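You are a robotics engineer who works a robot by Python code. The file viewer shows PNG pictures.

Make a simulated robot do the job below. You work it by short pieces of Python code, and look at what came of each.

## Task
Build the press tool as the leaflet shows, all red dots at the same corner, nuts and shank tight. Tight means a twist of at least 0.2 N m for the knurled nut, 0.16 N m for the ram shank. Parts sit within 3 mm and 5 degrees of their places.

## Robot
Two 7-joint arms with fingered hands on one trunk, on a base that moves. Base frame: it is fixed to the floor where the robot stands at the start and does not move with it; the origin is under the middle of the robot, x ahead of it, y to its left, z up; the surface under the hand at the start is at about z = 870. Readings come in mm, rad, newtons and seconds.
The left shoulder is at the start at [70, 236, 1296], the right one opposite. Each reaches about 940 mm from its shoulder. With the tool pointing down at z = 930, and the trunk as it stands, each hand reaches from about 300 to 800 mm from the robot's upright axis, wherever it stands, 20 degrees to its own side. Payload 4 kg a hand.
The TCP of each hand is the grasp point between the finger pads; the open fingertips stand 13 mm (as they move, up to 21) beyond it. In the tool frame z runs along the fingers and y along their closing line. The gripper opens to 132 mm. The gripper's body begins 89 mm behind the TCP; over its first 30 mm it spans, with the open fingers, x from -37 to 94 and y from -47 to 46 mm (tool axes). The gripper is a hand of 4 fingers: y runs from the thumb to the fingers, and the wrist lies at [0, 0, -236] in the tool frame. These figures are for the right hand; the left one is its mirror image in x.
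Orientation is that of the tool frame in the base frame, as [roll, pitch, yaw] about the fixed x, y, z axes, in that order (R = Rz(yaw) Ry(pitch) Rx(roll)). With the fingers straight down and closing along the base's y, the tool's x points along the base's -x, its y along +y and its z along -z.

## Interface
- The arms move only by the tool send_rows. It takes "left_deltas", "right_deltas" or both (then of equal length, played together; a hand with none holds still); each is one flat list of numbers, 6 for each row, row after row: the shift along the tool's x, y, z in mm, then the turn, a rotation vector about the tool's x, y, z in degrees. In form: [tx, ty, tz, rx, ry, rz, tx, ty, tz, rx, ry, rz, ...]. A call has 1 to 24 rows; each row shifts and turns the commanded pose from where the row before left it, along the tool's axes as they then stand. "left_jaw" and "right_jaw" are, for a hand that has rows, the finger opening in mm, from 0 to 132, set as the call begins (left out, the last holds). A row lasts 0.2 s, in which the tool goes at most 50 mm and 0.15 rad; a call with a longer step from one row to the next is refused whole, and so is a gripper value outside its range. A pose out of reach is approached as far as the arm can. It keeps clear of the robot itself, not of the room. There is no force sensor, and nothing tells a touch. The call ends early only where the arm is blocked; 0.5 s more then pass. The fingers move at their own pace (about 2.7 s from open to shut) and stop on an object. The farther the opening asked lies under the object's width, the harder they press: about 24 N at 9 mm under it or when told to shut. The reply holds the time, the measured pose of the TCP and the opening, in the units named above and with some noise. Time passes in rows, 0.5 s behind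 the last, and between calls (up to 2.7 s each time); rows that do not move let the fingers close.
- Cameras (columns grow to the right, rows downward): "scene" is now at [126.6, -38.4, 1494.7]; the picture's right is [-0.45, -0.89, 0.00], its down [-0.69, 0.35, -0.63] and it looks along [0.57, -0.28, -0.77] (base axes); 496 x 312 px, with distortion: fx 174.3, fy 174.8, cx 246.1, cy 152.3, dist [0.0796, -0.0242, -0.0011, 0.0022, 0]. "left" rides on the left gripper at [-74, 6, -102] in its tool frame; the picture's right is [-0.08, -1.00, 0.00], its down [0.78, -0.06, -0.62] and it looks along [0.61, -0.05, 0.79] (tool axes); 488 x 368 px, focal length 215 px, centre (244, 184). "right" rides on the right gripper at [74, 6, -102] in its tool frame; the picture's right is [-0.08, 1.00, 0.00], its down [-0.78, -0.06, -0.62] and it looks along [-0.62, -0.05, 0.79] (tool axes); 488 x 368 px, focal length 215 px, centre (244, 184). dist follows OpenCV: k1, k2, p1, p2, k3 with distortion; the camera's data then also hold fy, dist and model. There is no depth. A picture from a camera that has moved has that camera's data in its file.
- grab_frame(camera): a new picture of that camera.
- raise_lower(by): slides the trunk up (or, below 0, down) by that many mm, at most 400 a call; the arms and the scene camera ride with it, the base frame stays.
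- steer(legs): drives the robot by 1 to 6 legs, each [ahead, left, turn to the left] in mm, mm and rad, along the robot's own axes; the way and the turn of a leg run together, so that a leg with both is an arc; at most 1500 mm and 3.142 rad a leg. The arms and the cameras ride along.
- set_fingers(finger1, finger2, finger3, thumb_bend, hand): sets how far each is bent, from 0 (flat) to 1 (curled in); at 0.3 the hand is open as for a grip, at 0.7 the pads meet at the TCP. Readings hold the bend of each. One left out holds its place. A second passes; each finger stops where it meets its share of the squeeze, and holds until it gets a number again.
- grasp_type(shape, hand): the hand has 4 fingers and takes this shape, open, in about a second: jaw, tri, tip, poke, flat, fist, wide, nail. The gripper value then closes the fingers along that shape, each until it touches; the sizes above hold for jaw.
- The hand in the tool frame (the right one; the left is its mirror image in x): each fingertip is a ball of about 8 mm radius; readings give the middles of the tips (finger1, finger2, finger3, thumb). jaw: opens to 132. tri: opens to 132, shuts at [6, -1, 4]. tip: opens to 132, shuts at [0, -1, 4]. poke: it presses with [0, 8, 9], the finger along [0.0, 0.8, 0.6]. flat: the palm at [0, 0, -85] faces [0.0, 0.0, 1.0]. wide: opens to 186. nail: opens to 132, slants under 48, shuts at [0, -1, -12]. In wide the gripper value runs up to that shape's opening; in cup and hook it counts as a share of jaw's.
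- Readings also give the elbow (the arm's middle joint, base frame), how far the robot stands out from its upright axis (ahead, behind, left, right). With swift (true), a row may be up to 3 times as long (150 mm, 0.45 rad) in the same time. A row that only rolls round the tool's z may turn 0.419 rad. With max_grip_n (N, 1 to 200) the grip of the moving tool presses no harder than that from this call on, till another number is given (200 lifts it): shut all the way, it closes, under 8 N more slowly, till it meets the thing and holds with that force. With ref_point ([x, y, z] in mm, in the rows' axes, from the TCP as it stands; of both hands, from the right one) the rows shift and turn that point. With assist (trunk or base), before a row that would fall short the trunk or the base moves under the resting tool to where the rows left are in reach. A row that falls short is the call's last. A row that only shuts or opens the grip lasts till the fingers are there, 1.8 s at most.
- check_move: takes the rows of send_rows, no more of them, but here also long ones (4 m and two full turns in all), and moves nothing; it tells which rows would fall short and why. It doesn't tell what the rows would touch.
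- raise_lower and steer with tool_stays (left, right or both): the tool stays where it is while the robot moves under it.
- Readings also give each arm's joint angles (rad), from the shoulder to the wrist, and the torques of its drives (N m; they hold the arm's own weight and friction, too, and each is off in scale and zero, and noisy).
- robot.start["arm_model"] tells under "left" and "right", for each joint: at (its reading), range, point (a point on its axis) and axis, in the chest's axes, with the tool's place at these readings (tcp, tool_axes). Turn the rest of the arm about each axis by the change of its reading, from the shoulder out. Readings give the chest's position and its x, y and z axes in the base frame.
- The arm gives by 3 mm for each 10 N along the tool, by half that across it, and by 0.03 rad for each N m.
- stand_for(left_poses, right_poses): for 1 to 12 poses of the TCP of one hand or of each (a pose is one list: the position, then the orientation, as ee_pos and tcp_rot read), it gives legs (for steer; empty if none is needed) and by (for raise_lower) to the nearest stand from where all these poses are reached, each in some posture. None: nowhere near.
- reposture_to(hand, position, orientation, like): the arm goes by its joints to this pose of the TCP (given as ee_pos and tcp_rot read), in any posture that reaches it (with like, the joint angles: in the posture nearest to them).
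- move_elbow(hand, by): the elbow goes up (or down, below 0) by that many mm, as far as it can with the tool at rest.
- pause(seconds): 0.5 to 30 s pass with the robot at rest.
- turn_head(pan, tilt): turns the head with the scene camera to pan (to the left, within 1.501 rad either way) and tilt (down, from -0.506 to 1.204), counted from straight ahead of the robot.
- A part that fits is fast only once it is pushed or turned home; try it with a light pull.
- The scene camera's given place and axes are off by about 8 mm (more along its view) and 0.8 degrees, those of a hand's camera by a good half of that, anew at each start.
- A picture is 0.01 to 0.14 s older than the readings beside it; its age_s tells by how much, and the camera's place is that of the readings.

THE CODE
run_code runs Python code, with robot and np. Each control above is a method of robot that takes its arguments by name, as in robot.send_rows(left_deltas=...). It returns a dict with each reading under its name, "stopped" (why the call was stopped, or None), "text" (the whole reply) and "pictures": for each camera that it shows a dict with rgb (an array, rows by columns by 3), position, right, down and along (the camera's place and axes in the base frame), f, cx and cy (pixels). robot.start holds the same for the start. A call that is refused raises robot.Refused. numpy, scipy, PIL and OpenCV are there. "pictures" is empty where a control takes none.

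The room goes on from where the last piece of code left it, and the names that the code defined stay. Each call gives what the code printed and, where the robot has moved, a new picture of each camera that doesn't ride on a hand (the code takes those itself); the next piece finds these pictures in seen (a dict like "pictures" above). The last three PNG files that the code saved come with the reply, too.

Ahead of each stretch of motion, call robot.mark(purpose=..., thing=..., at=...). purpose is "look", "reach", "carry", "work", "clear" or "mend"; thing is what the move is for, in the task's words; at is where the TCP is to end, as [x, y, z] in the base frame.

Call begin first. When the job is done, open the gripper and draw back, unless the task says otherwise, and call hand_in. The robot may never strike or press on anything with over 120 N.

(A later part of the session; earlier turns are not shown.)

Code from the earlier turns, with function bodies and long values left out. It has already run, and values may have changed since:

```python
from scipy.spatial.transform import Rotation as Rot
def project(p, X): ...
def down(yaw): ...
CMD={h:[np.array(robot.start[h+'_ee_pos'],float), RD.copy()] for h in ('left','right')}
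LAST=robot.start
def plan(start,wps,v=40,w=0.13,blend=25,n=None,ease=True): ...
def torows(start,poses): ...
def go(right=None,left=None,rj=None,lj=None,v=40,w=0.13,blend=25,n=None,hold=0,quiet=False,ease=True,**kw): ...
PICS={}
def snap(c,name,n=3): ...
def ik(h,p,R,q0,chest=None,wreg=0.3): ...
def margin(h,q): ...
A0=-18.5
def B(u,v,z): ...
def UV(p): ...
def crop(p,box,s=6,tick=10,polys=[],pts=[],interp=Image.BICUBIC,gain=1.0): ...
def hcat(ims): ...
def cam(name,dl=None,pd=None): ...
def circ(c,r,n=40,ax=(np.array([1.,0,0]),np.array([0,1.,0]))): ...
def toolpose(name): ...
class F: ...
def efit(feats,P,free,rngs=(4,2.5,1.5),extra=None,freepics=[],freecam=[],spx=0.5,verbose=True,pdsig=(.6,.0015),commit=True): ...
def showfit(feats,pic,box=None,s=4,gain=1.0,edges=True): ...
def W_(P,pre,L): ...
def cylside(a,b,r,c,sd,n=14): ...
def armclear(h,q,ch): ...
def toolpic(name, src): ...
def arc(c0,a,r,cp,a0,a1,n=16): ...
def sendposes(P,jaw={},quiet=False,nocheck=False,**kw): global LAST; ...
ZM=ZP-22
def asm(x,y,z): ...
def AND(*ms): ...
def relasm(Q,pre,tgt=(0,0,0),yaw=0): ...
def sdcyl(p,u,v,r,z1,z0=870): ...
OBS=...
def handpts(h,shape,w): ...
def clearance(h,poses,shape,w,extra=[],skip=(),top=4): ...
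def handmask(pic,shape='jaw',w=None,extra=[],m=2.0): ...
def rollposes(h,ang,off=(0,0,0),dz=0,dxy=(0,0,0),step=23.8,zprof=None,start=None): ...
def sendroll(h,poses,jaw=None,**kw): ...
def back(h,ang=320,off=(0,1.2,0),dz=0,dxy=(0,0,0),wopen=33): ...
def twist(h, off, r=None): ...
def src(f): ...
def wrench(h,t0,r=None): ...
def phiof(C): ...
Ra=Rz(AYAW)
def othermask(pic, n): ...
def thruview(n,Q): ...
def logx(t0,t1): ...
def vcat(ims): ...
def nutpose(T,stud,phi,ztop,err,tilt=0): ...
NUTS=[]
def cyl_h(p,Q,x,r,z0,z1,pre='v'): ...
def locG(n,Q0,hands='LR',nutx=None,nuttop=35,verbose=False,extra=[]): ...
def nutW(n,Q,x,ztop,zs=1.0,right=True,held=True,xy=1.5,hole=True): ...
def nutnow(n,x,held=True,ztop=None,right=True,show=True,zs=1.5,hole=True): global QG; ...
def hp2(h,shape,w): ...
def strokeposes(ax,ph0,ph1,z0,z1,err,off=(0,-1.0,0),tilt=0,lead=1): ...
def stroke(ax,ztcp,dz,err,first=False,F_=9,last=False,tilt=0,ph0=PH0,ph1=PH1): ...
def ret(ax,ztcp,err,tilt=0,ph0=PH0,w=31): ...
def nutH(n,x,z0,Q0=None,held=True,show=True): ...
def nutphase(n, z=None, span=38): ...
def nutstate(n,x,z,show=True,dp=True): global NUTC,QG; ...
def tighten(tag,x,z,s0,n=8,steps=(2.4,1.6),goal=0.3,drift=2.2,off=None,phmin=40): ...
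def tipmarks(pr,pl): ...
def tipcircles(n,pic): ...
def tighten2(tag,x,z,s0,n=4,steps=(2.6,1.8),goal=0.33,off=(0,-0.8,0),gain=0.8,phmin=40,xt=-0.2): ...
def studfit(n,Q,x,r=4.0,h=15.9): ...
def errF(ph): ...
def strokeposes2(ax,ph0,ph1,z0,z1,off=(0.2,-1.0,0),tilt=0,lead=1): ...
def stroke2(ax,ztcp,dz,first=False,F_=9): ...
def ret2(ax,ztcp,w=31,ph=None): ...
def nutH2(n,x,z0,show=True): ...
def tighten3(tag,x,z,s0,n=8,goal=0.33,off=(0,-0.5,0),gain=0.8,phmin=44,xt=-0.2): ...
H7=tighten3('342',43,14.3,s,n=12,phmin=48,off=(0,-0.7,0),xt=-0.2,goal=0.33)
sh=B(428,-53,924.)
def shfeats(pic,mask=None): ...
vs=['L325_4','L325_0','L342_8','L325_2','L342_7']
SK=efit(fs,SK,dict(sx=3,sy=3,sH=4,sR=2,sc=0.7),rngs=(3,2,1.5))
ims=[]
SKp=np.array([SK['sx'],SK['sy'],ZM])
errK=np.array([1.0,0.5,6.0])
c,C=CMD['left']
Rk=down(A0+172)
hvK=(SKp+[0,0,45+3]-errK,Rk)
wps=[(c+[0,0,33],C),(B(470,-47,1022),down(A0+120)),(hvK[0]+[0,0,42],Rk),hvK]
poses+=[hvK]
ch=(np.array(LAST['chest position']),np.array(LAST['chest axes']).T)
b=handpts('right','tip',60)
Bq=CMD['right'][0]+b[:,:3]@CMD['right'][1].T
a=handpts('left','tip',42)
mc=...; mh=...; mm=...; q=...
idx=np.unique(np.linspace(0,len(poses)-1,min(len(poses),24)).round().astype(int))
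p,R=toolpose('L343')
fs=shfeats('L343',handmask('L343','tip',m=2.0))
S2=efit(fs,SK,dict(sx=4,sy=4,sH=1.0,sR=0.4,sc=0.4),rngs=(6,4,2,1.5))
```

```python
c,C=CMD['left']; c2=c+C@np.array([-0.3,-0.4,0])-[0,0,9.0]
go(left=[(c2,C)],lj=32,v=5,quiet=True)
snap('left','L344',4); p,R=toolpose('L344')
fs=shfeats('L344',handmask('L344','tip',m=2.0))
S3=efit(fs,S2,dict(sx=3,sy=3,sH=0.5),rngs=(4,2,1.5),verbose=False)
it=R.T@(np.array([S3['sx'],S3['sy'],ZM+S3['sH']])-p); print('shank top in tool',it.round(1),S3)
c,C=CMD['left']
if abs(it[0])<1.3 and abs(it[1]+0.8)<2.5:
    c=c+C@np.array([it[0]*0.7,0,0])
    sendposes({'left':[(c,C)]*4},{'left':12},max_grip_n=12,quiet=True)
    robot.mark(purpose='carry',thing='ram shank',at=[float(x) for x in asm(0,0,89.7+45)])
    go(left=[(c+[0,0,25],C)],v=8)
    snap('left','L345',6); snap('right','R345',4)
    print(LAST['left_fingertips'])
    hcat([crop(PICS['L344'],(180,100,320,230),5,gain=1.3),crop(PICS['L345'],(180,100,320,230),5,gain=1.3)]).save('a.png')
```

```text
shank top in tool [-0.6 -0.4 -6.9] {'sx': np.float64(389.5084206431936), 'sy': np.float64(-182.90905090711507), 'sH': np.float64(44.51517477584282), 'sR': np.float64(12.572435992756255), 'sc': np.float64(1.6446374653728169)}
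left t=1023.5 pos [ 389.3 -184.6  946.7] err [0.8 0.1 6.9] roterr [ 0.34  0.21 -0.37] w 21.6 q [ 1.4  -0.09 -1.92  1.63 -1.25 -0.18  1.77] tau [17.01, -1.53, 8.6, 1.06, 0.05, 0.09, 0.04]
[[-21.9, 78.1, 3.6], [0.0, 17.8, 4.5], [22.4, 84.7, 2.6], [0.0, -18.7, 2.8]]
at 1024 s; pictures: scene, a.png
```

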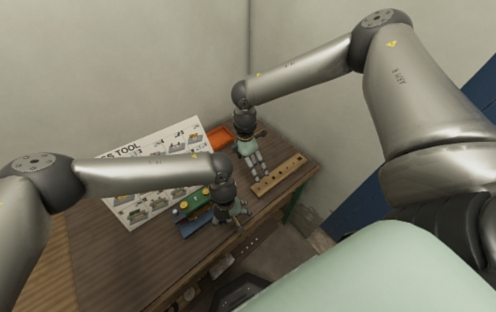

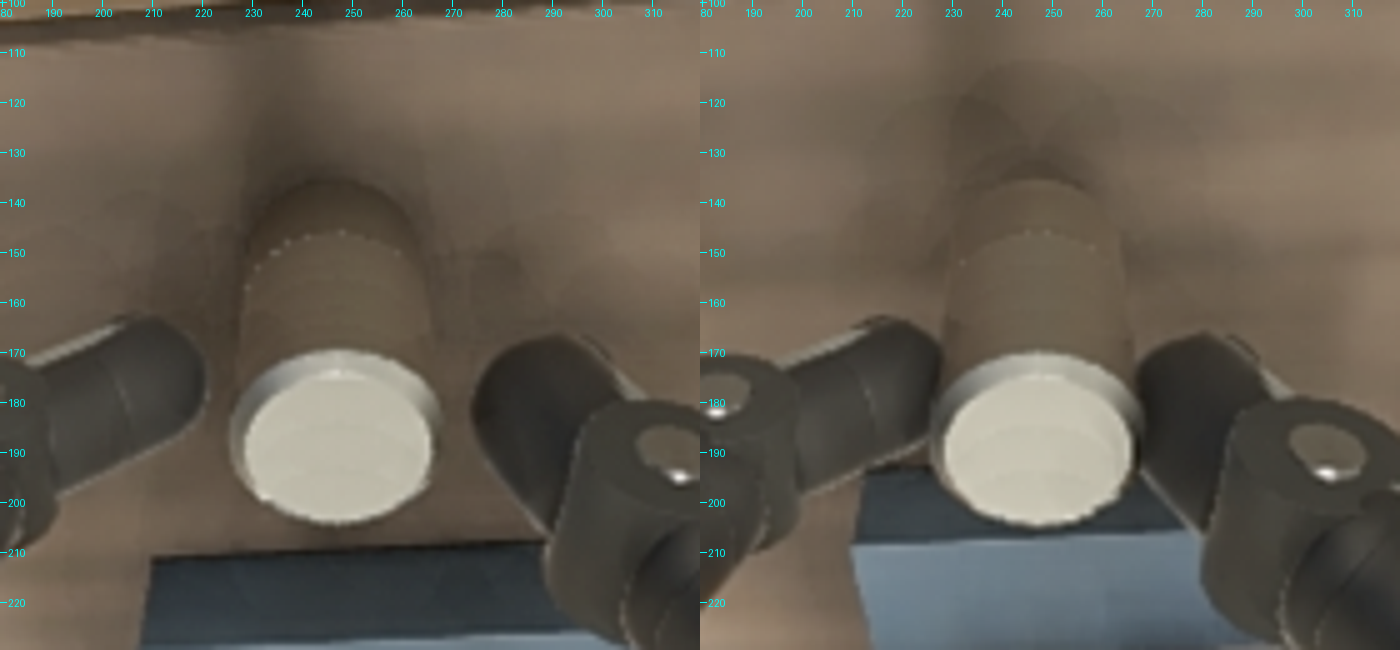

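```python
OBS.pop('shank',None)
QG=dict(H7[-1]['Q'])
def shankT(n,T0,verbose=False):
    t=toolpic('tL'+n,'L'+n); top=lambda P:np.array([P['x'],P['y'],P['z']]); ax=lambda P:Rot.from_rotvec(np.radians([P['a'],P['b'],0])).apply([0,0,1.])
    mk=lambda uv:(abs(uv[:,0]-247)<16)|(uv[:,1]<158)
    fs=[F(t,lambda P,c,sd=sd:cylside(top(P)+ax(P)*22,top(P)+ax(P)*42,12.5,c,sd,24),mk,minc=2.5,w=.7) for sd in (1,-1)]
    fs.append(F(t,lambda P,c:arc(top(P),ax(P),10.75,c,40,320,40),None,minc=6))
    fs.append(F(t,lambda P,c:arc(top(P)+ax(P)*1.7,-ax(P),12.5,c,-50,50,16),mk,minc=5))
    fs.append(F(t,lambda P,c:arc(top(P)+ax(P)*45,ax(P),12.5,c,-55,55,20),None,minc=3))
    return efit(fs,T0,dict(x=1.5,y=1.5,z=1.0,a=2,b=2),rngs=(3,2,1.5),verbose=verbose),fs
TS=dict(x=-0.5,y=-0.5,z=-6.9,a=0,b=0)
T_,f_=shankT('344',TS,True); T2_,f2_=shankT('345',TS,True)
stC=W_(QG,'v',(0,0,14.2)); errC=np.array([1.0,0.5,6.0]); Rc=down(A0+180)
hv=(stC+[0,0,6]-Rc@np.array([-0.4,-0.5,38.1])-errC,Rc)
c,C=CMD['left']
wps=[(np.r_[c[:2],1030],C),(B(500,-14,1064),down(A0+177)),(hv[0]+[0,0,9],Rc),hv]
poses=plan(CMD['left'],wps,v=30,blend=20); poses+=[hv]
clearance('left',[(p+errC,R) for p,R in poses],'tip',22,extra=[[0,0,z_,12.5] for z_ in(5,15,25.5)]+[[12.5*np.cos(t_),12.5*np.sin(t_),38,0] for t_ in np.arange(0,6.3,.5)],top=5)
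sendposes({'left':poses})
snap('left','L346',6); snap('right','R346',6)
hcat([crop(PICS['L346'],(130,50,370,260),4,gain=1.3),crop(PICS['R346'],(205,245,300,335),9,gain=1.3)]).save('a.png')
```

```text
x=-0.32(0.26) y=-0.40(0.08) z=-6.77(0.33) a=-0.50(0.25) b=0.22(0.21)
  med|r| {'tL344': 0.24}
x=-0.18(0.25) y=-0.35(0.08) z=-7.03(0.33) a=-0.01(0.27) b=0.26(0.21)
  med|r| {'tL345': 0.22}
   clr cstud 6 at row 9 part [0, 0, 26]
   clr topnutR 18 at row 9 part [1, 12, 38]
   clr topnutL 19 at row 9 part [-3, -12, 38]
   clr greenP 20 at row 9 part [0, 0, 26]
   clr hstudR 27 at row 9 part [1, 12, 38]
left t=1026.1 pos [ 523.  -164.4 1051.5] err [ 1.  -1.3  6. ] roterr [ 0.01 -0.25 -0.18] w 21.6 q [ 1.74  0.15 -1.95  1.72 -1.2   0.12  1.75] tau [19.91, 1.04, 9.1, -1.41, 0.02, 0.01, 0.01]
at 1026 s; pictures: scene, a.png
```

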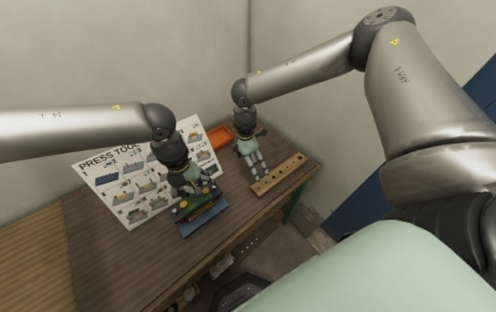

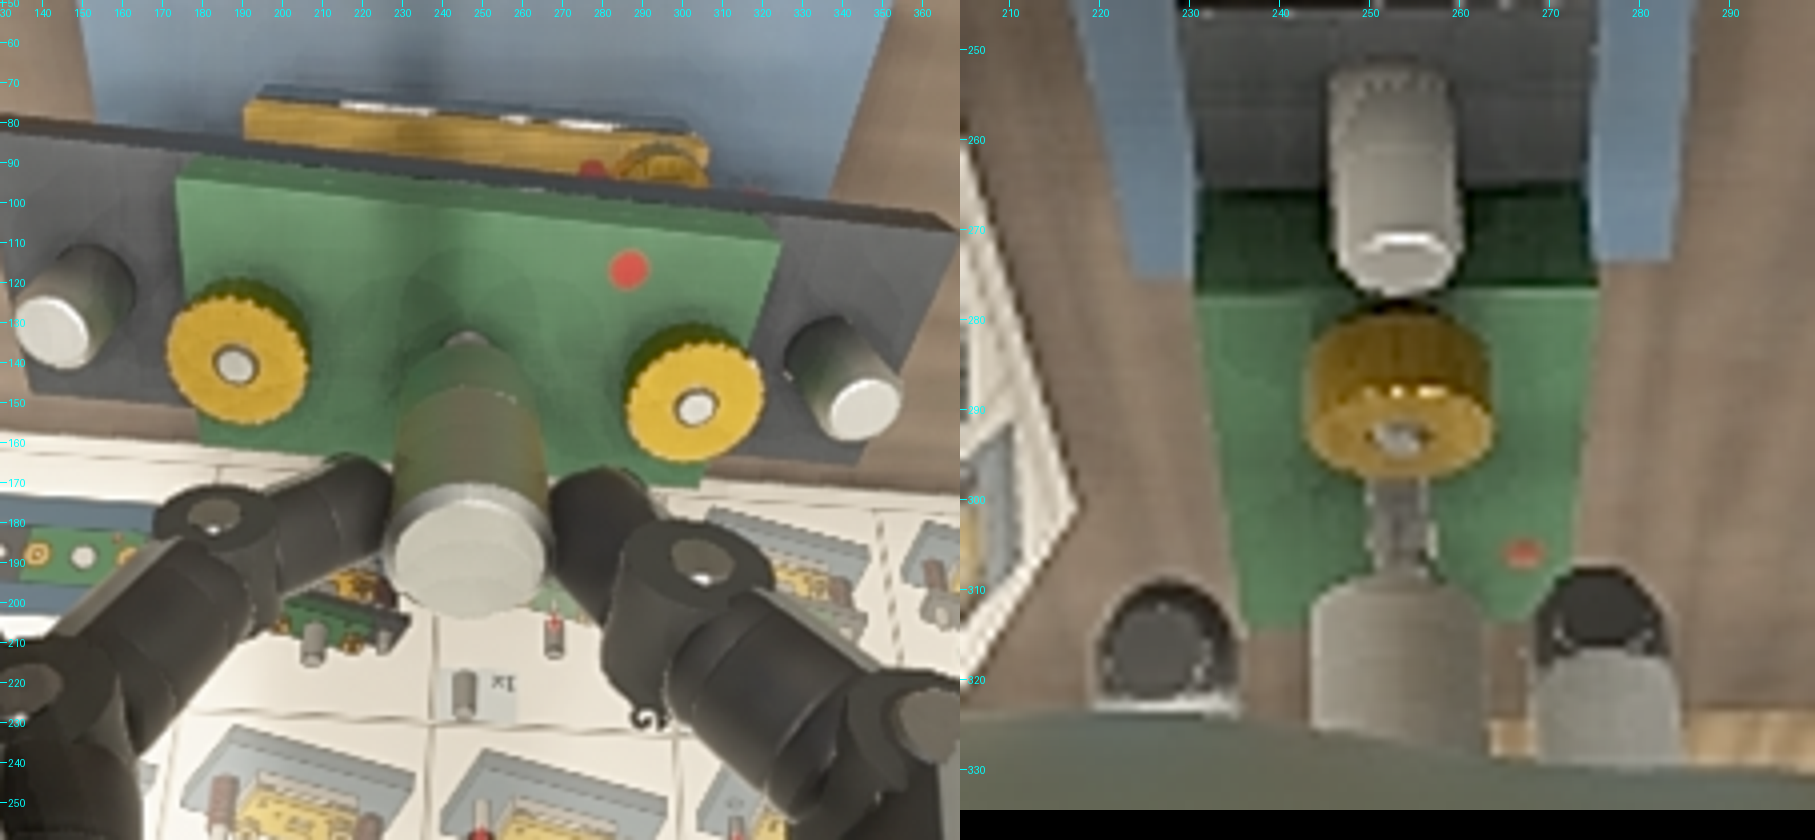

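```python
def shanknow(n,zb,show=True,right=True):
    global QG,TS
    Qn,fs=locG(n,QG,extra=[lambda p,Q:cyl_h(p,Q,0,14,max(zb-2,0),zb+47)])
    p,R=toolpose('L'+n); ax=W_(Qn,'v',(0,0,0)); Z=np.array([0,0,1.])
    top=lambda P:np.array([P['x'],P['y'],P['z']]); dn=lambda P:-Rot.from_rotvec(np.radians([P['a'],P['b'],0])).apply(Z)
    t0=p+R@np.array([TS['x'],TS['y'],TS['z']]) if zb is None else np.r_[ (p+R@np.array([TS['x'],TS['y'],TS['z']]))[:2],ax[2]+zb+45]
    N=dict(x=t0[0],y=t0[1],z=t0[2],a=0,b=0); mk=lambda uv:(abs(uv[:,0]-247)<16)|(uv[:,1]<158)
    f=[F('L'+n,lambda P,c,sd=sd:cylside(top(P)+dn(P)*22,top(P)+dn(P)*42,12.5,c,sd,24),mk,minc=2.5,w=.7) for sd in (1,-1)]
    f.append(F('L'+n,lambda P,c:arc(top(P),dn(P),10.75,c,40,320,40),None,minc=6))
    f.append(F('L'+n,lambda P,c:arc(top(P)+dn(P)*1.7,-dn(P),12.5,c,-50,50,16),mk,minc=5))
    f.append(F('L'+n,lambda P,c:arc(top(P)+dn(P)*45,dn(P),12.5,c,-55,55,20),None,minc=3,w=.7))
    if right:
        m=AND(othermask('R'+n,'L'+n),lambda uv:(uv[:,1]<322)&(uv[:,1]>299.5))
        f+=[F('R'+n,lambda P,c,sd=sd:cylside(top(P)+dn(P)*15,top(P)+dn(P)*44,12.5,c,sd,24),lambda uv:(uv[:,1]<322)&(uv[:,1]>299.5),minc=4) for sd in (1,-1)]
        f.append(F('R'+n,lambda P,c:arc(top(P)+dn(P)*45,dn(P),12.5,c,-75,75,24),lambda uv:(abs(uv[:,0]-253.5)>5)&(uv[:,1]>299.5),minc=4))
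    N=efit(f,N,dict(x=2,y=2,z=1.0,a=1.5,b=1.5),rngs=(3,2,1.5),verbose=False)
    bot=top(N)+dn(N)*45; rel=Ra.T@(bot-ax); it=R.T@(top(N)-p)
    print(n,'holder',relasm(Qn,'h')[0].round(1),'shank bottom',rel.round(2),'top',(Ra.T@(top(N)-ax)).round(2),'in tool',it.round(1),'phi %.0f'%phiof(R),'err',(p-PICS['L'+n]['cmd'][0]).round(1))
    if show:
        ims=[showfit(fs+f,'L'+n,(150,70,350,230),5,gain=1.3),showfit(fs+f,'R'+n,(220,260,290,335),10,gain=1.3)]
        hcat(ims).save('a.png')
    return Qn,ax,rel,it,N
Qn,ax,rel,it,N=shanknow('346',20.2)
ims=[]
for pic,box in (('L346',(220,120,275,175)),('R346',(235,285,275,325))):
    cm=cam(pic); ims.append(crop(PICS[pic],box,12 if pic[0]=='L' else 16,gain=1.3,polys=[project(cm,circ(ax+[0,0,z_],5.0,24)) for z_ in (0,14.2)]))
hcat(ims).save('b.png')
```

```text
346 holder [ 0.  -0.4 74.2] shank bottom [ 0.17  1.35 19.84] top [ 0.    1.02 64.84] in tool [ 0.1 -0.3 -6.6] phi 180 err [1.2 0.1 6.2]
at 1026 s; pictures: a.png, b.png
```

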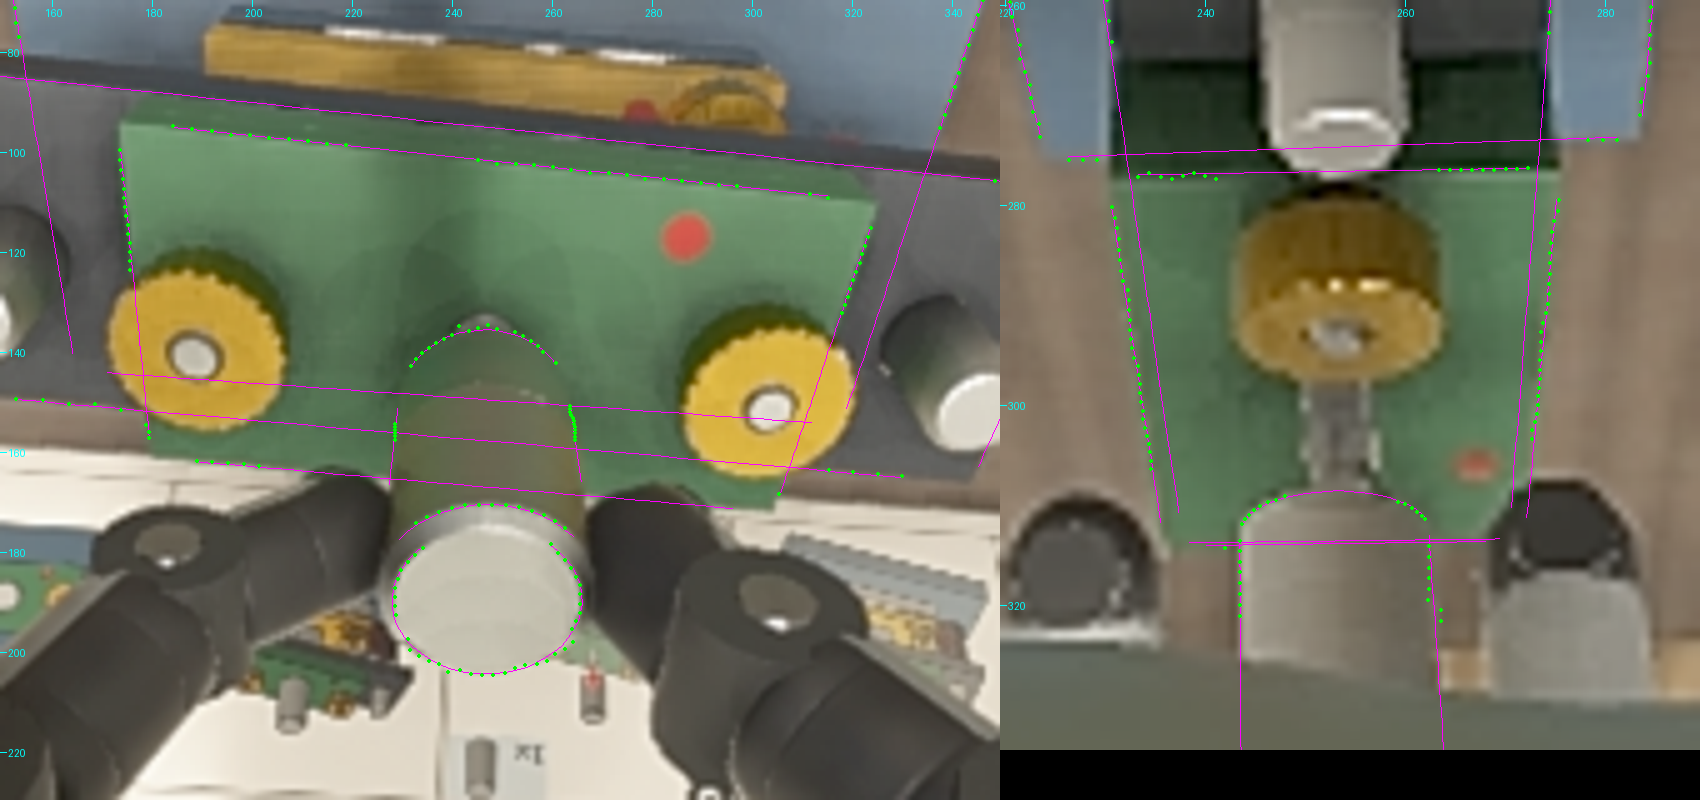

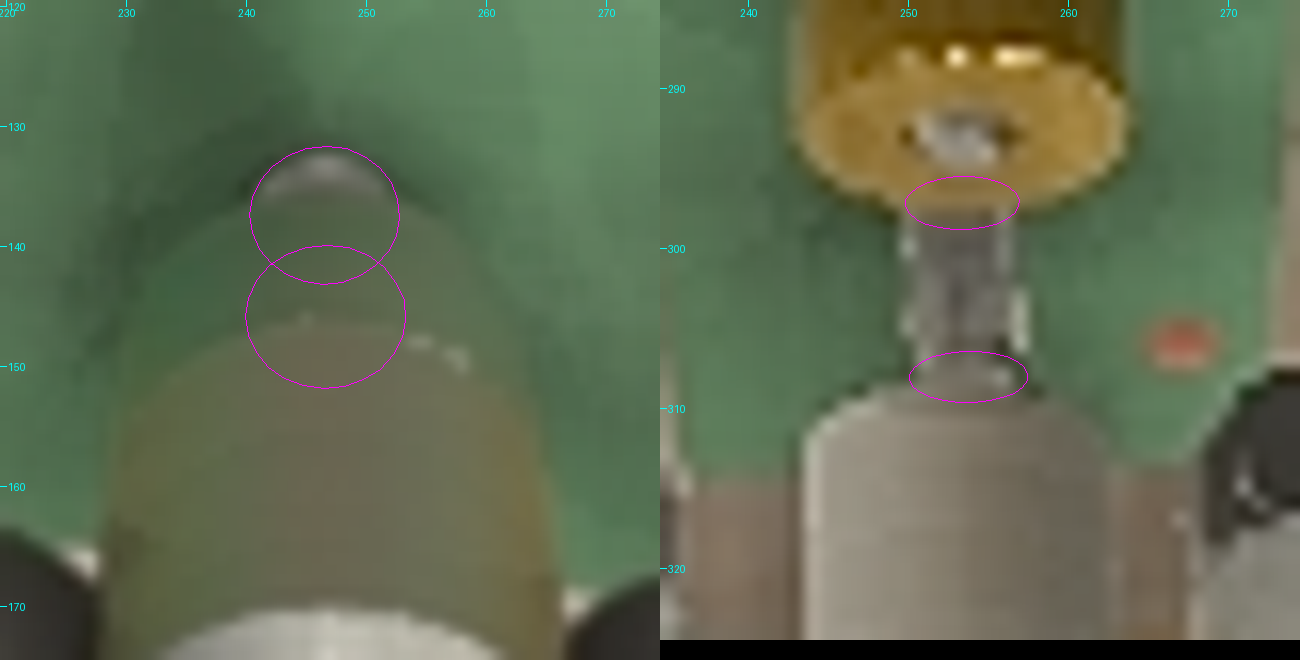

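```python
QG=dict(Qn)
c,C=CMD['left']; t0L=np.array(LAST['left_joint torques']); p1=c+Ra@np.array([-0.1,-1.1,-4.0])
go(left=[(p1,C)],v=2.5,hold=1,quiet=True)
snap('left','L347',6); snap('right','R347',6)
Qn,ax,rel,it,N=shanknow('347',15.8); print('wrench',(Ra.T@wrench('left',t0L)).round(1))
```

```text
347 holder [ 0.2 -0.4 74.1] shank bottom [-0.25  0.17 15.73] top [-0.28 -0.22 60.73] in tool [ 0.1 -0.3 -6.6] phi 180 err [1.1 0.2 6.1]
wrench [-0.5  1.1 -1.7]
at 1027 s; pictures: scene, a.png
```

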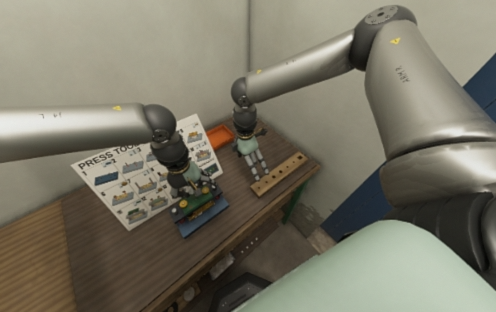

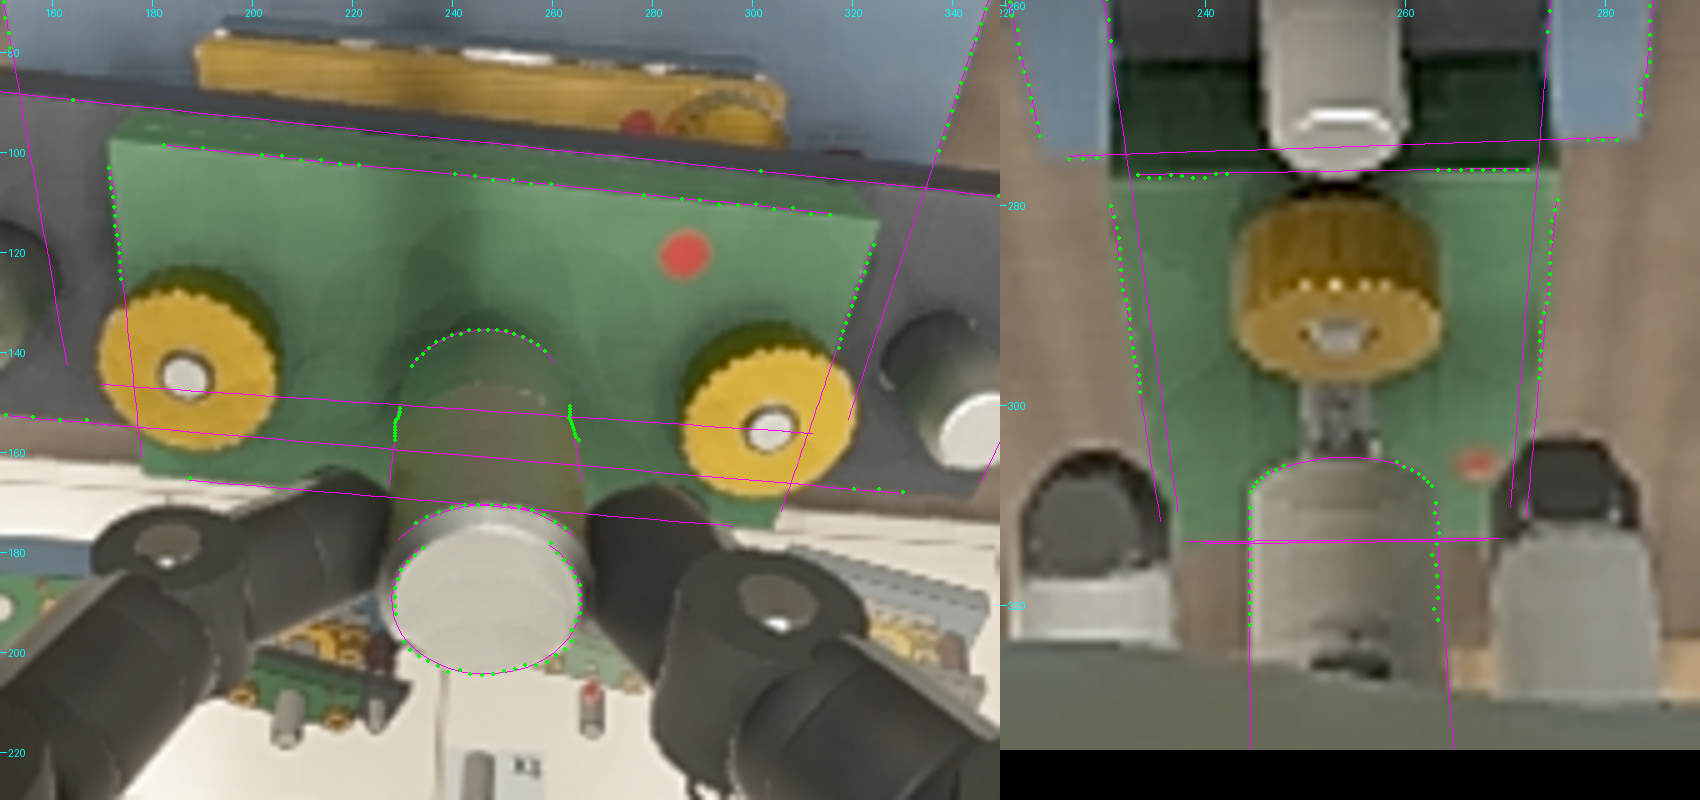

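```python
c,C=CMD['left']; t0L=np.array(LAST['left_joint torques']); p1=c+Ra@np.array([0.2,0,0])
sendposes({'left':[(p1+[0,0,-z_],C) for z_ in(1.5,3.5,5.2,6.2)]},quiet=True)
w=wrench('left',t0L); print('wrench',(Ra.T@w).round(1))
snap('left','L348',5); snap('right','R348',5)
Qn,ax,rel,it,N=shanknow('348',9.8)
if w[2]>-3.5 and it[2]>-7.4:
    c,C=CMD['left']; sendposes({'left':[(c+[0,0,-z_],C) for z_ in(1.5,3.0)]},quiet=True)
    w=wrench('left',t0L); print('wrench',(Ra.T@w).round(1))
    snap('left','L349',5); snap('right','R349',5)
    Qn,ax,rel,it,N=shanknow('349',7.0)
```

```text
wrench [ 1.1 -0.6 -1.5]
348 holder [ 0.2 -0.4 74.1] shank bottom [0.4  0.35 9.53] top [ 0.47 -0.05 54.53] in tool [ 0.  -0.3 -6.8] phi 180 err [ 1.1 -0.5  6. ]
wrench [ 2.1 -0.3 -2.4]
349 holder [ 0.2 -0.4 74.1] shank bottom [0.24 0.37 6.67] top [ 0.02 -0.01 51.66] in tool [ 0.1 -0.4 -6.8] phi 180 err [ 1.3 -0.1  6.1]
at 1029 s; pictures: scene, a.png
```

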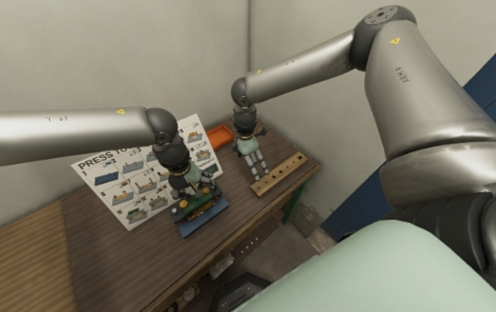

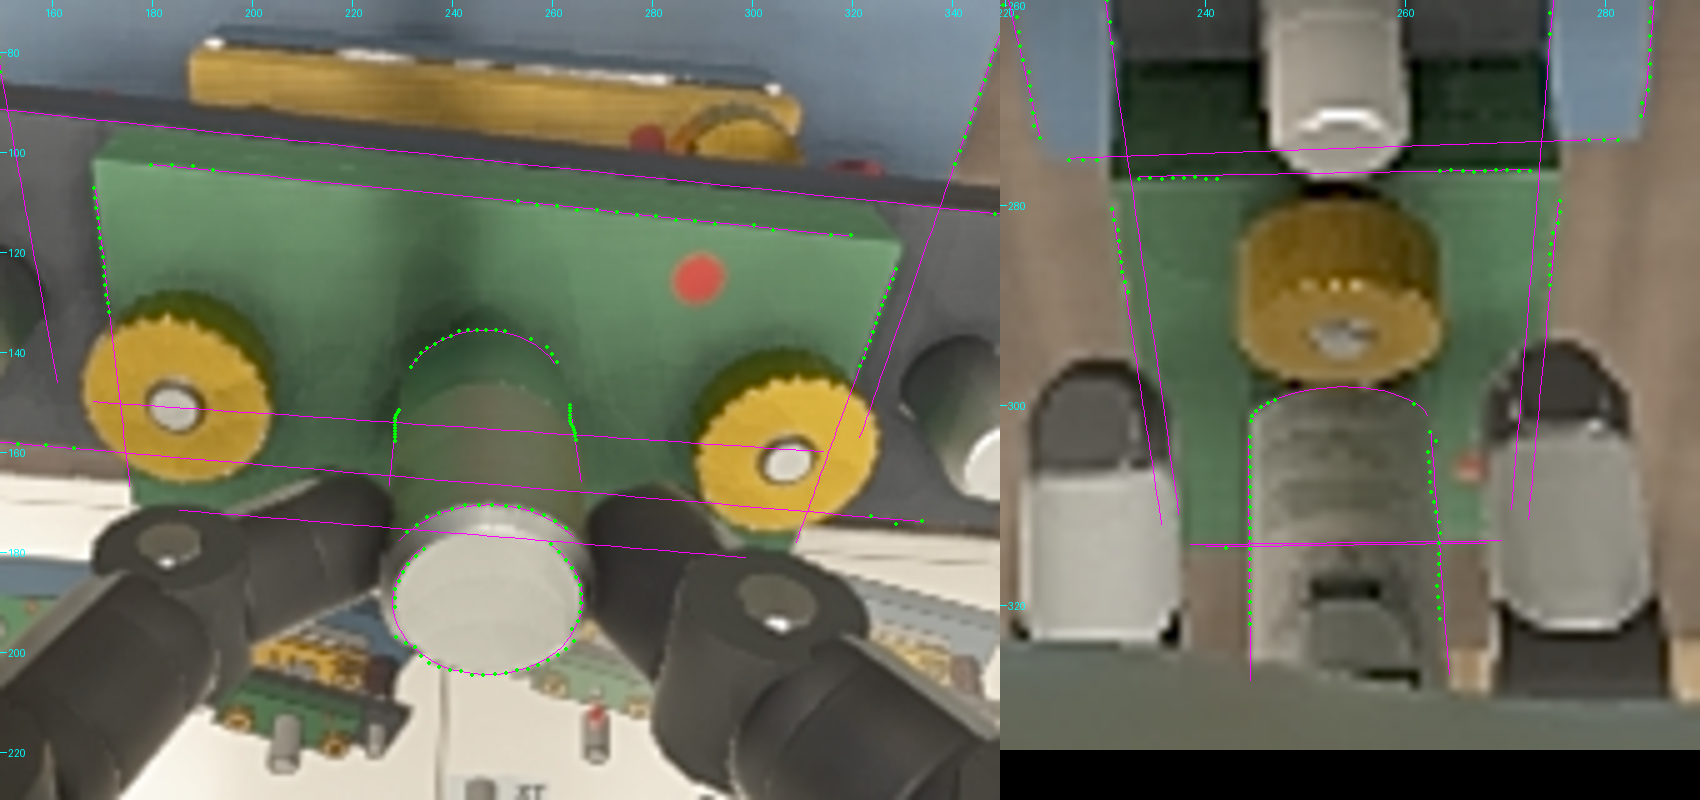

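```python
c,C=CMD['left']; sendposes({'left':[(c+[0,0,-z_],C) for z_ in(1.2,2.0)]},quiet=True)
w=wrench('left',t0L); print('wrench',(Ra.T@w).round(1))
snap('left','L350',5); snap('right','R350',5)
Qn,ax,rel,it,N=shanknow('350',5.5)
ch=(np.array(LAST['chest position']),np.array(LAST['chest axes']).T); q=np.array(LAST['left_joint angles']); print(q, LAST.get('left joints allow a turn about the tool\'s z of'))
a=handpts('left','tip',31); b=handpts('right','tip',60); Bq=CMD['right'][0]+b[:,:3]@CMD['right'][1].T
for ph in range(240,-100,-40):
    R=down(A0+ph); p=ax+[0,0,38]; A=p+a[:,:3]@R.T
    print(ph,'hands %.0f'%(np.linalg.norm(A[:,None]-Bq[None],axis=2)-a[:,3][:,None]-b[:,3][None]).min(),end=' '); clearance('left',[(p,R)],'tip',31,top=1)
```

```text
wrench [ 0.6 -0.5 -5.3]
350 holder [ 0.2 -0.3 74.1] shank bottom [0.27 0.22 6.46] top [ 0.11  0.13 51.46] in tool [ 0.1 -0.3 -7.1] phi 180 err [ 1.4 -0.2  7.6]
[ 1.74  0.14 -1.98  1.71 -1.17  0.1   1.75] [5.061, -1.222]
240 hands 93    clr cstud 18 at row 0 part [0, 24, 5]
200 hands 104    clr topnutL 12 at row 0 part [0, -24, 4]
160 hands 102    clr topnutL 12 at row 0 part [0, -24, 4]
120 hands 120    clr cstud 18 at row 0 part [0, 24, 5]
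80 hands 119    clr cstud 18 at row 0 part [0, 24, 5]
40 hands 120    clr topnutR 16 at row 0 part [0, -24, 4]
0 hands 113    clr topnutR 11 at row 0 part [0, -24, 4]
-40 hands 120    clr topnutR 15 at row 0 part [0, -24, 4]
-80 hands 84    clr cstud 18 at row 0 part [0, 24, 5]
at 1030 s; pictures: scene, a.png
```

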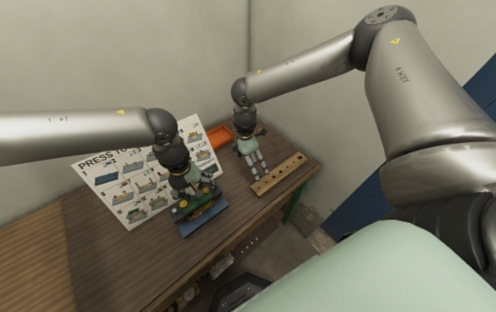

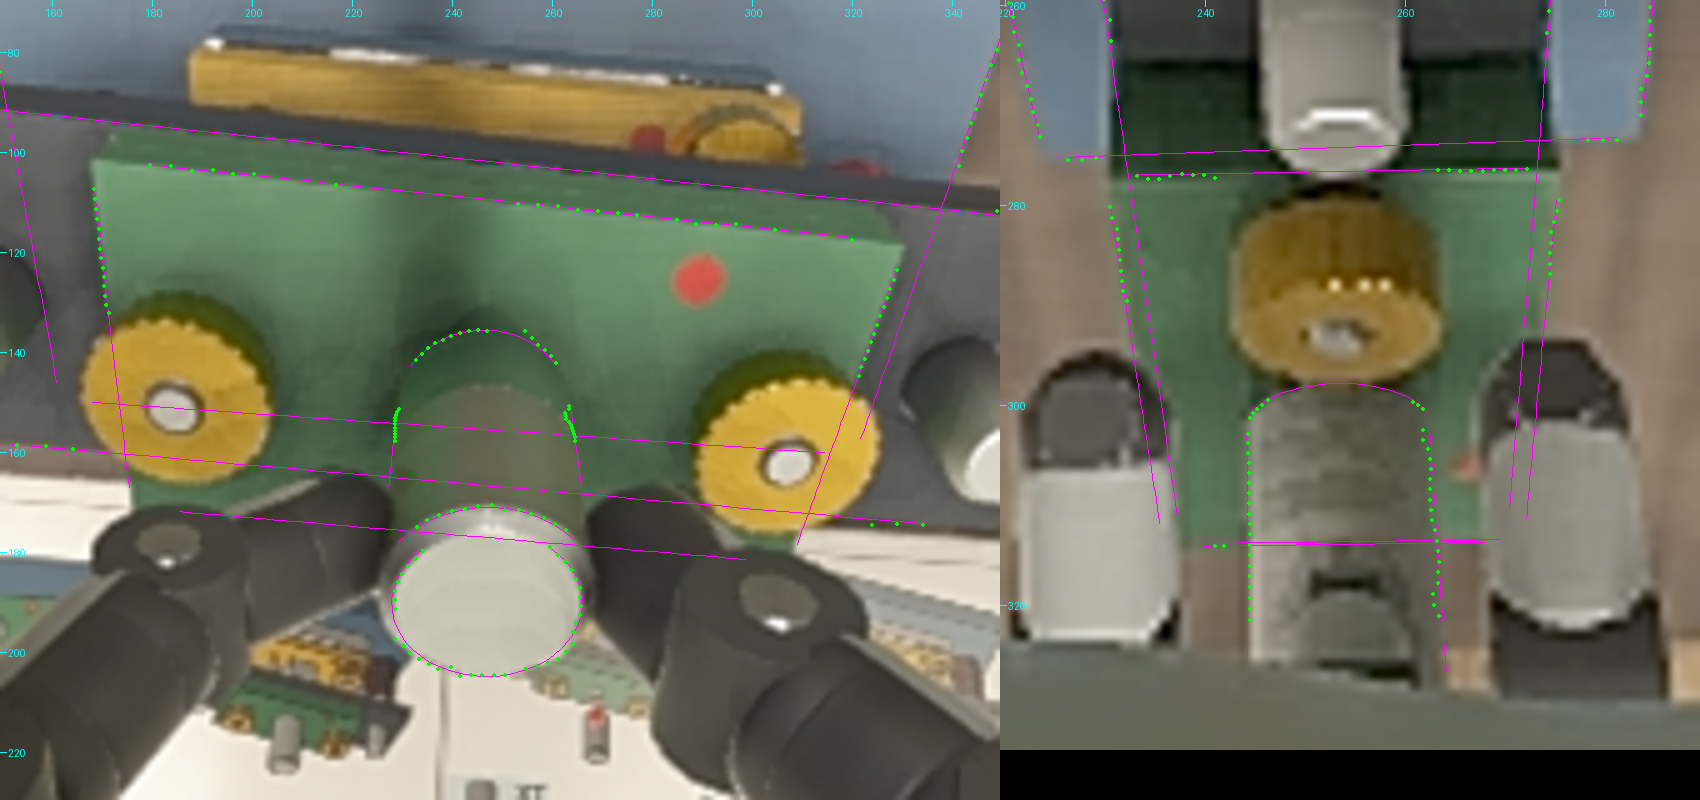

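```python
QG=dict(Qn); axS=ax.copy()
robot.mark(purpose='work',thing='ram shank',at=[float(x) for x in axS+[0,0,38]])
sendroll('left',rollposes('left',252,off=(0.1,-0.4,0),dz=0.4),quiet=True)
tw=twist('left',(0,-0.4,4)); print('t %.1f twist %.2f F %.1f %.1f w %.1f'%(LAST['time_s'],*tw,LAST['left_gripper_width']),LAST['left_joint angles'])
snap('left','L351',5); snap('right','R351',5)
Qn,ax,rel,it,N=shanknow('351',5.4)
```

```text
t 1032.3 twist 0.08 F 0.5 -0.2 w 21.6 [1.976, -0.01, -2.306, 1.756, -0.789, 0.278, -2.485]
351 holder [ 0.2 -0.3 74.2] shank bottom [-0.43  0.03  5.32] top [-0.45 -0.1  50.32] in tool [ 0.3 -0.4 -6.9] phi -72 err [1.3 0.2 7. ]
at 1032 s; pictures: scene, a.png
```

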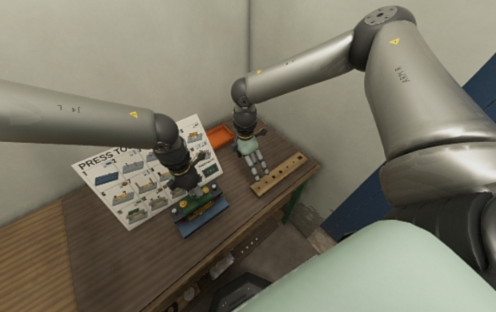

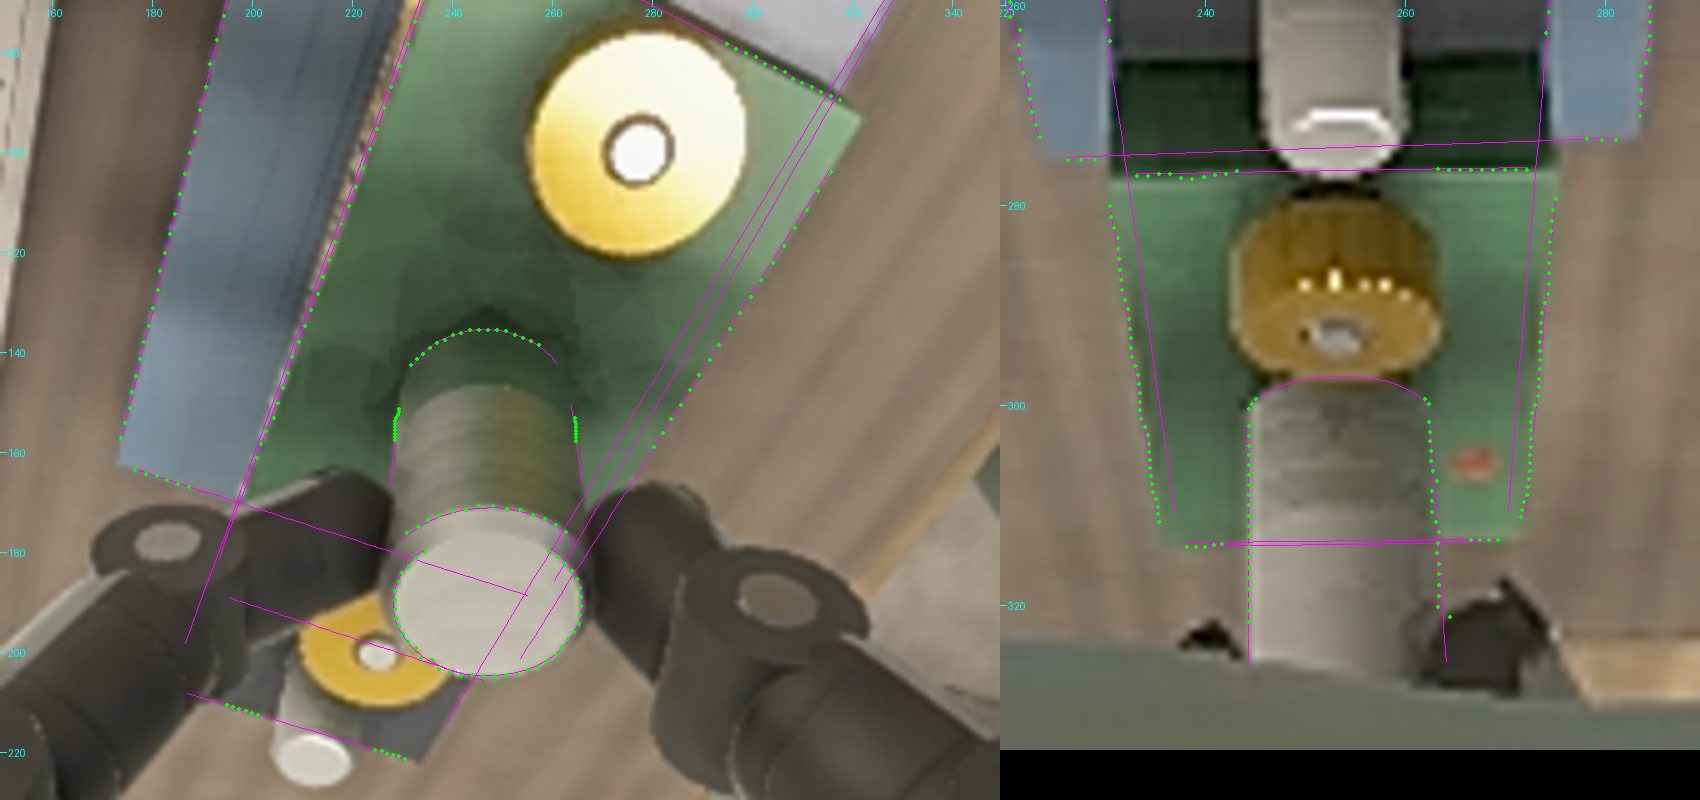

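```python
zb=5.32
for k in range(3):
    back('left',ang=312,off=(0.1,-0.5,0),dz=-0.6 if k==0 else 0,wopen=33)
    j7=LAST['left_joint angles'][6]
    sendroll('left',[tuple(CMD['left'])]+rollposes('left',312,off=(0.1,-0.5,0),dz=1.28),jaw=13,max_grip_n=12,quiet=True)
    tw=twist('left',(0,-0.4,4)); print('t %.1f j7 back %.2f twist %.2f F %.1f %.1f w %.1f'%(LAST['time_s'],j7,*tw,LAST['left_gripper_width']),LAST['left_joint angles'])
    n='352_%d'%k; snap('left','L'+n,5); snap('right','R'+n,5)
    Qn,ax,rel,it,N=shanknow(n,zb-1.25); prev=zb; zb=rel[2]
    if tw[0]>0.15 or np.hypot(tw[1],tw[2])>6 or abs(it[0])>1.8 or prev-zb<0.6 or zb<1.2: break
```

```text
t 1040.8 j7 back 2.75 twist -0.07 F 0.8 -0.2 w 21.6 [1.948, 0.009, -2.281, 1.752, -0.824, 0.255, -2.498]
352_0 holder [ 0.2 -0.2 74.2] shank bottom [-0.37  0.18  4.3 ] top [-0.18 -0.03 49.3 ] in tool [ 0.  -0.5 -8.6] phi -72 err [1.4 0.1 4.9]
t 1049.8 j7 back 2.76 twist 0.06 F 2.0 -0.8 w 21.6 [1.946, 0.007, -2.283, 1.749, -0.822, 0.255, -2.501]
352_1 holder [ 0.1 -0.3 74.2] shank bottom [-0.53  0.18  2.87] top [-0.24 -0.26 47.87] in tool [ 0.1 -0.6 -8.4] phi -72 err [1.3 0.3 4.9]
t 1058.5 j7 back 2.75 twist 0.01 F -0.9 0.1 w 21.9 [1.925, 0.021, -2.26, 1.747, -0.848, 0.237, -2.515]
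352_2 holder [ 0.2 -0.3 74.2] shank bottom [-0.67  0.07  1.39] top [-0.27 -0.09 46.39] in tool [ 0.2 -0.7 -8. ] phi -72 err [1.5 0.  5.2]
at 1059 s; pictures: scene, a.png
```

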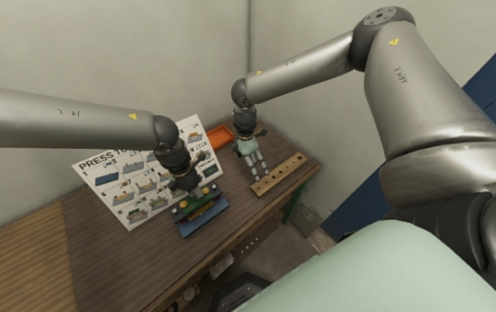

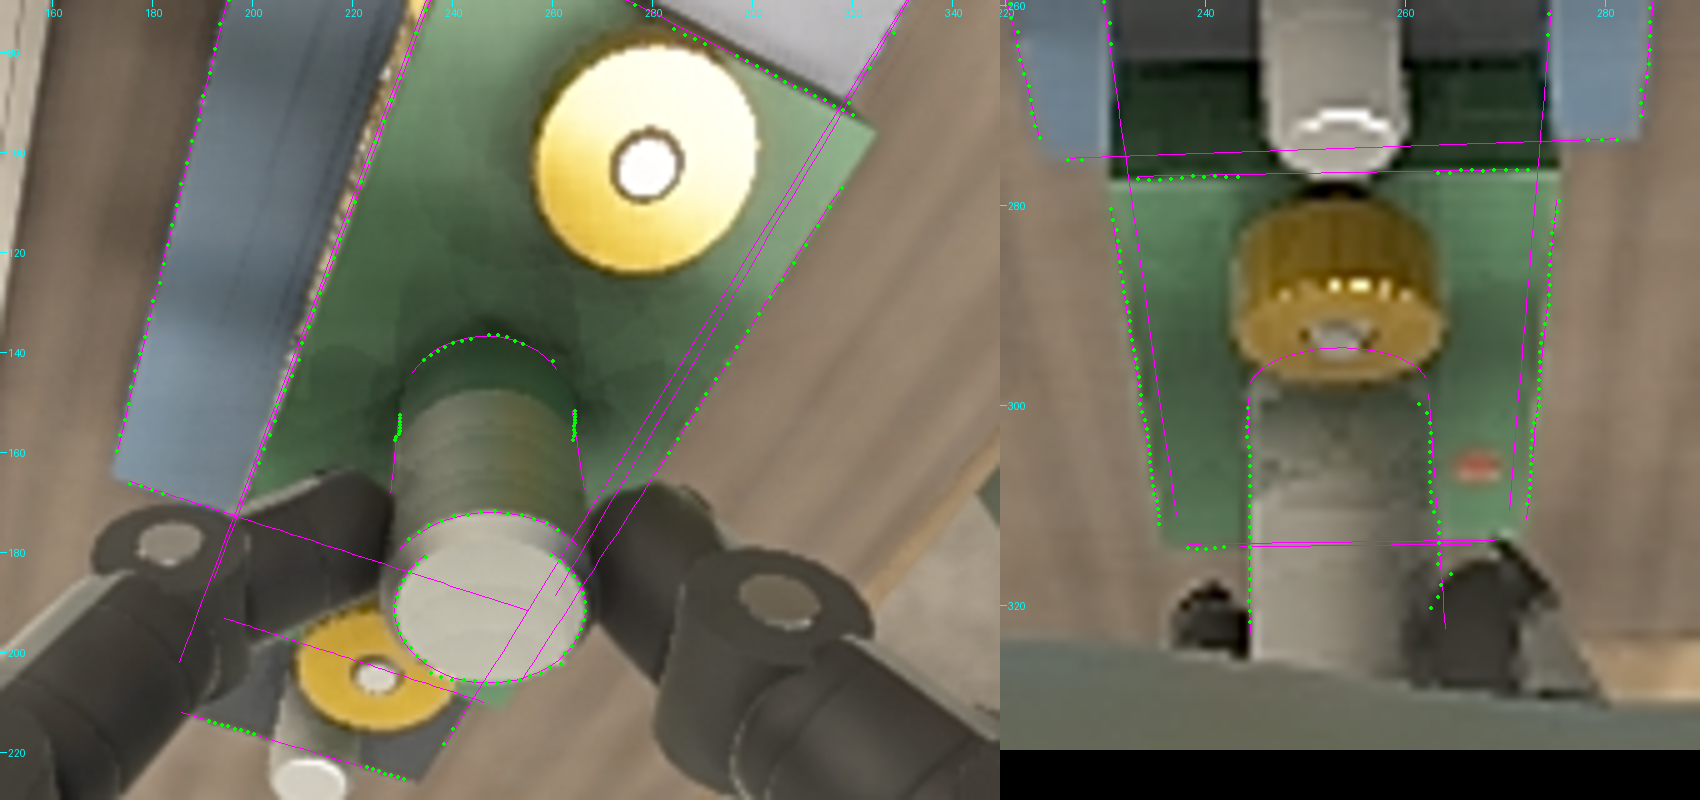

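```python
back('left',ang=312,off=(0.1,-0.5,0),dz=0,wopen=33)
sendroll('left',[tuple(CMD['left'])]+rollposes('left',235,off=(0.1,-0.5,0),dz=0.9),jaw=13,max_grip_n=12,quiet=True)
tw=twist('left',(0,-0.4,4)); print('t %.1f twist %.2f F %.1f %.1f w %.1f'%(LAST['time_s'],*tw,LAST['left_gripper_width']))
n='353_0'; snap('left','L'+n,5); snap('right','R'+n,5)
Qn,ax,rel,it,N=shanknow(n,0.5)
if tw[0]<0.1 and np.hypot(tw[1],tw[2])<5 and abs(it[0])<1.5:
    for k in (1,2):
        sendroll('left',rollposes('left',38.5,off=(0.1,-0.5,0),dz=0.15),quiet=True)
        tw=twist('left',(0,-0.4,4)); print('t %.1f twist %.2f F %.1f %.1f w %.1f'%(LAST['time_s'],*tw,LAST['left_gripper_width']))
        n='353_%d'%k; snap('left','L'+n,5); snap('right','R'+n,5)
        Qn,ax,rel,it,N=shanknow(n,0.3)
        if tw[0]>0.1 or np.hypot(tw[1],tw[2])>5 or abs(it[0])>1.5: break
```

```text
t 1066.9 twist 0.02 F -0.3 0.2 w 20.4
353_0 holder [ 0.2 -0.1 74.1] shank bottom [-0.16 -0.11 -0.79] top [ 0.2  -0.55 44.2 ] in tool [ 0.5 -0.6 -7.8] phi 5 err [ 1.3 -0.1  4.2]
t 1068.0 twist 0.06 F 3.5 2.2 w 20.3
353_1 holder [ 0.1 -1.4 74.2] shank bottom [-0.09 -0.42  0.12] top [ 1.36  1.46 45.06] in tool [ 1.7 -1.  -8.4] phi -33 err [ 2.5 -2.2  4.6]
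at 1068 s; pictures: scene, a.png
```

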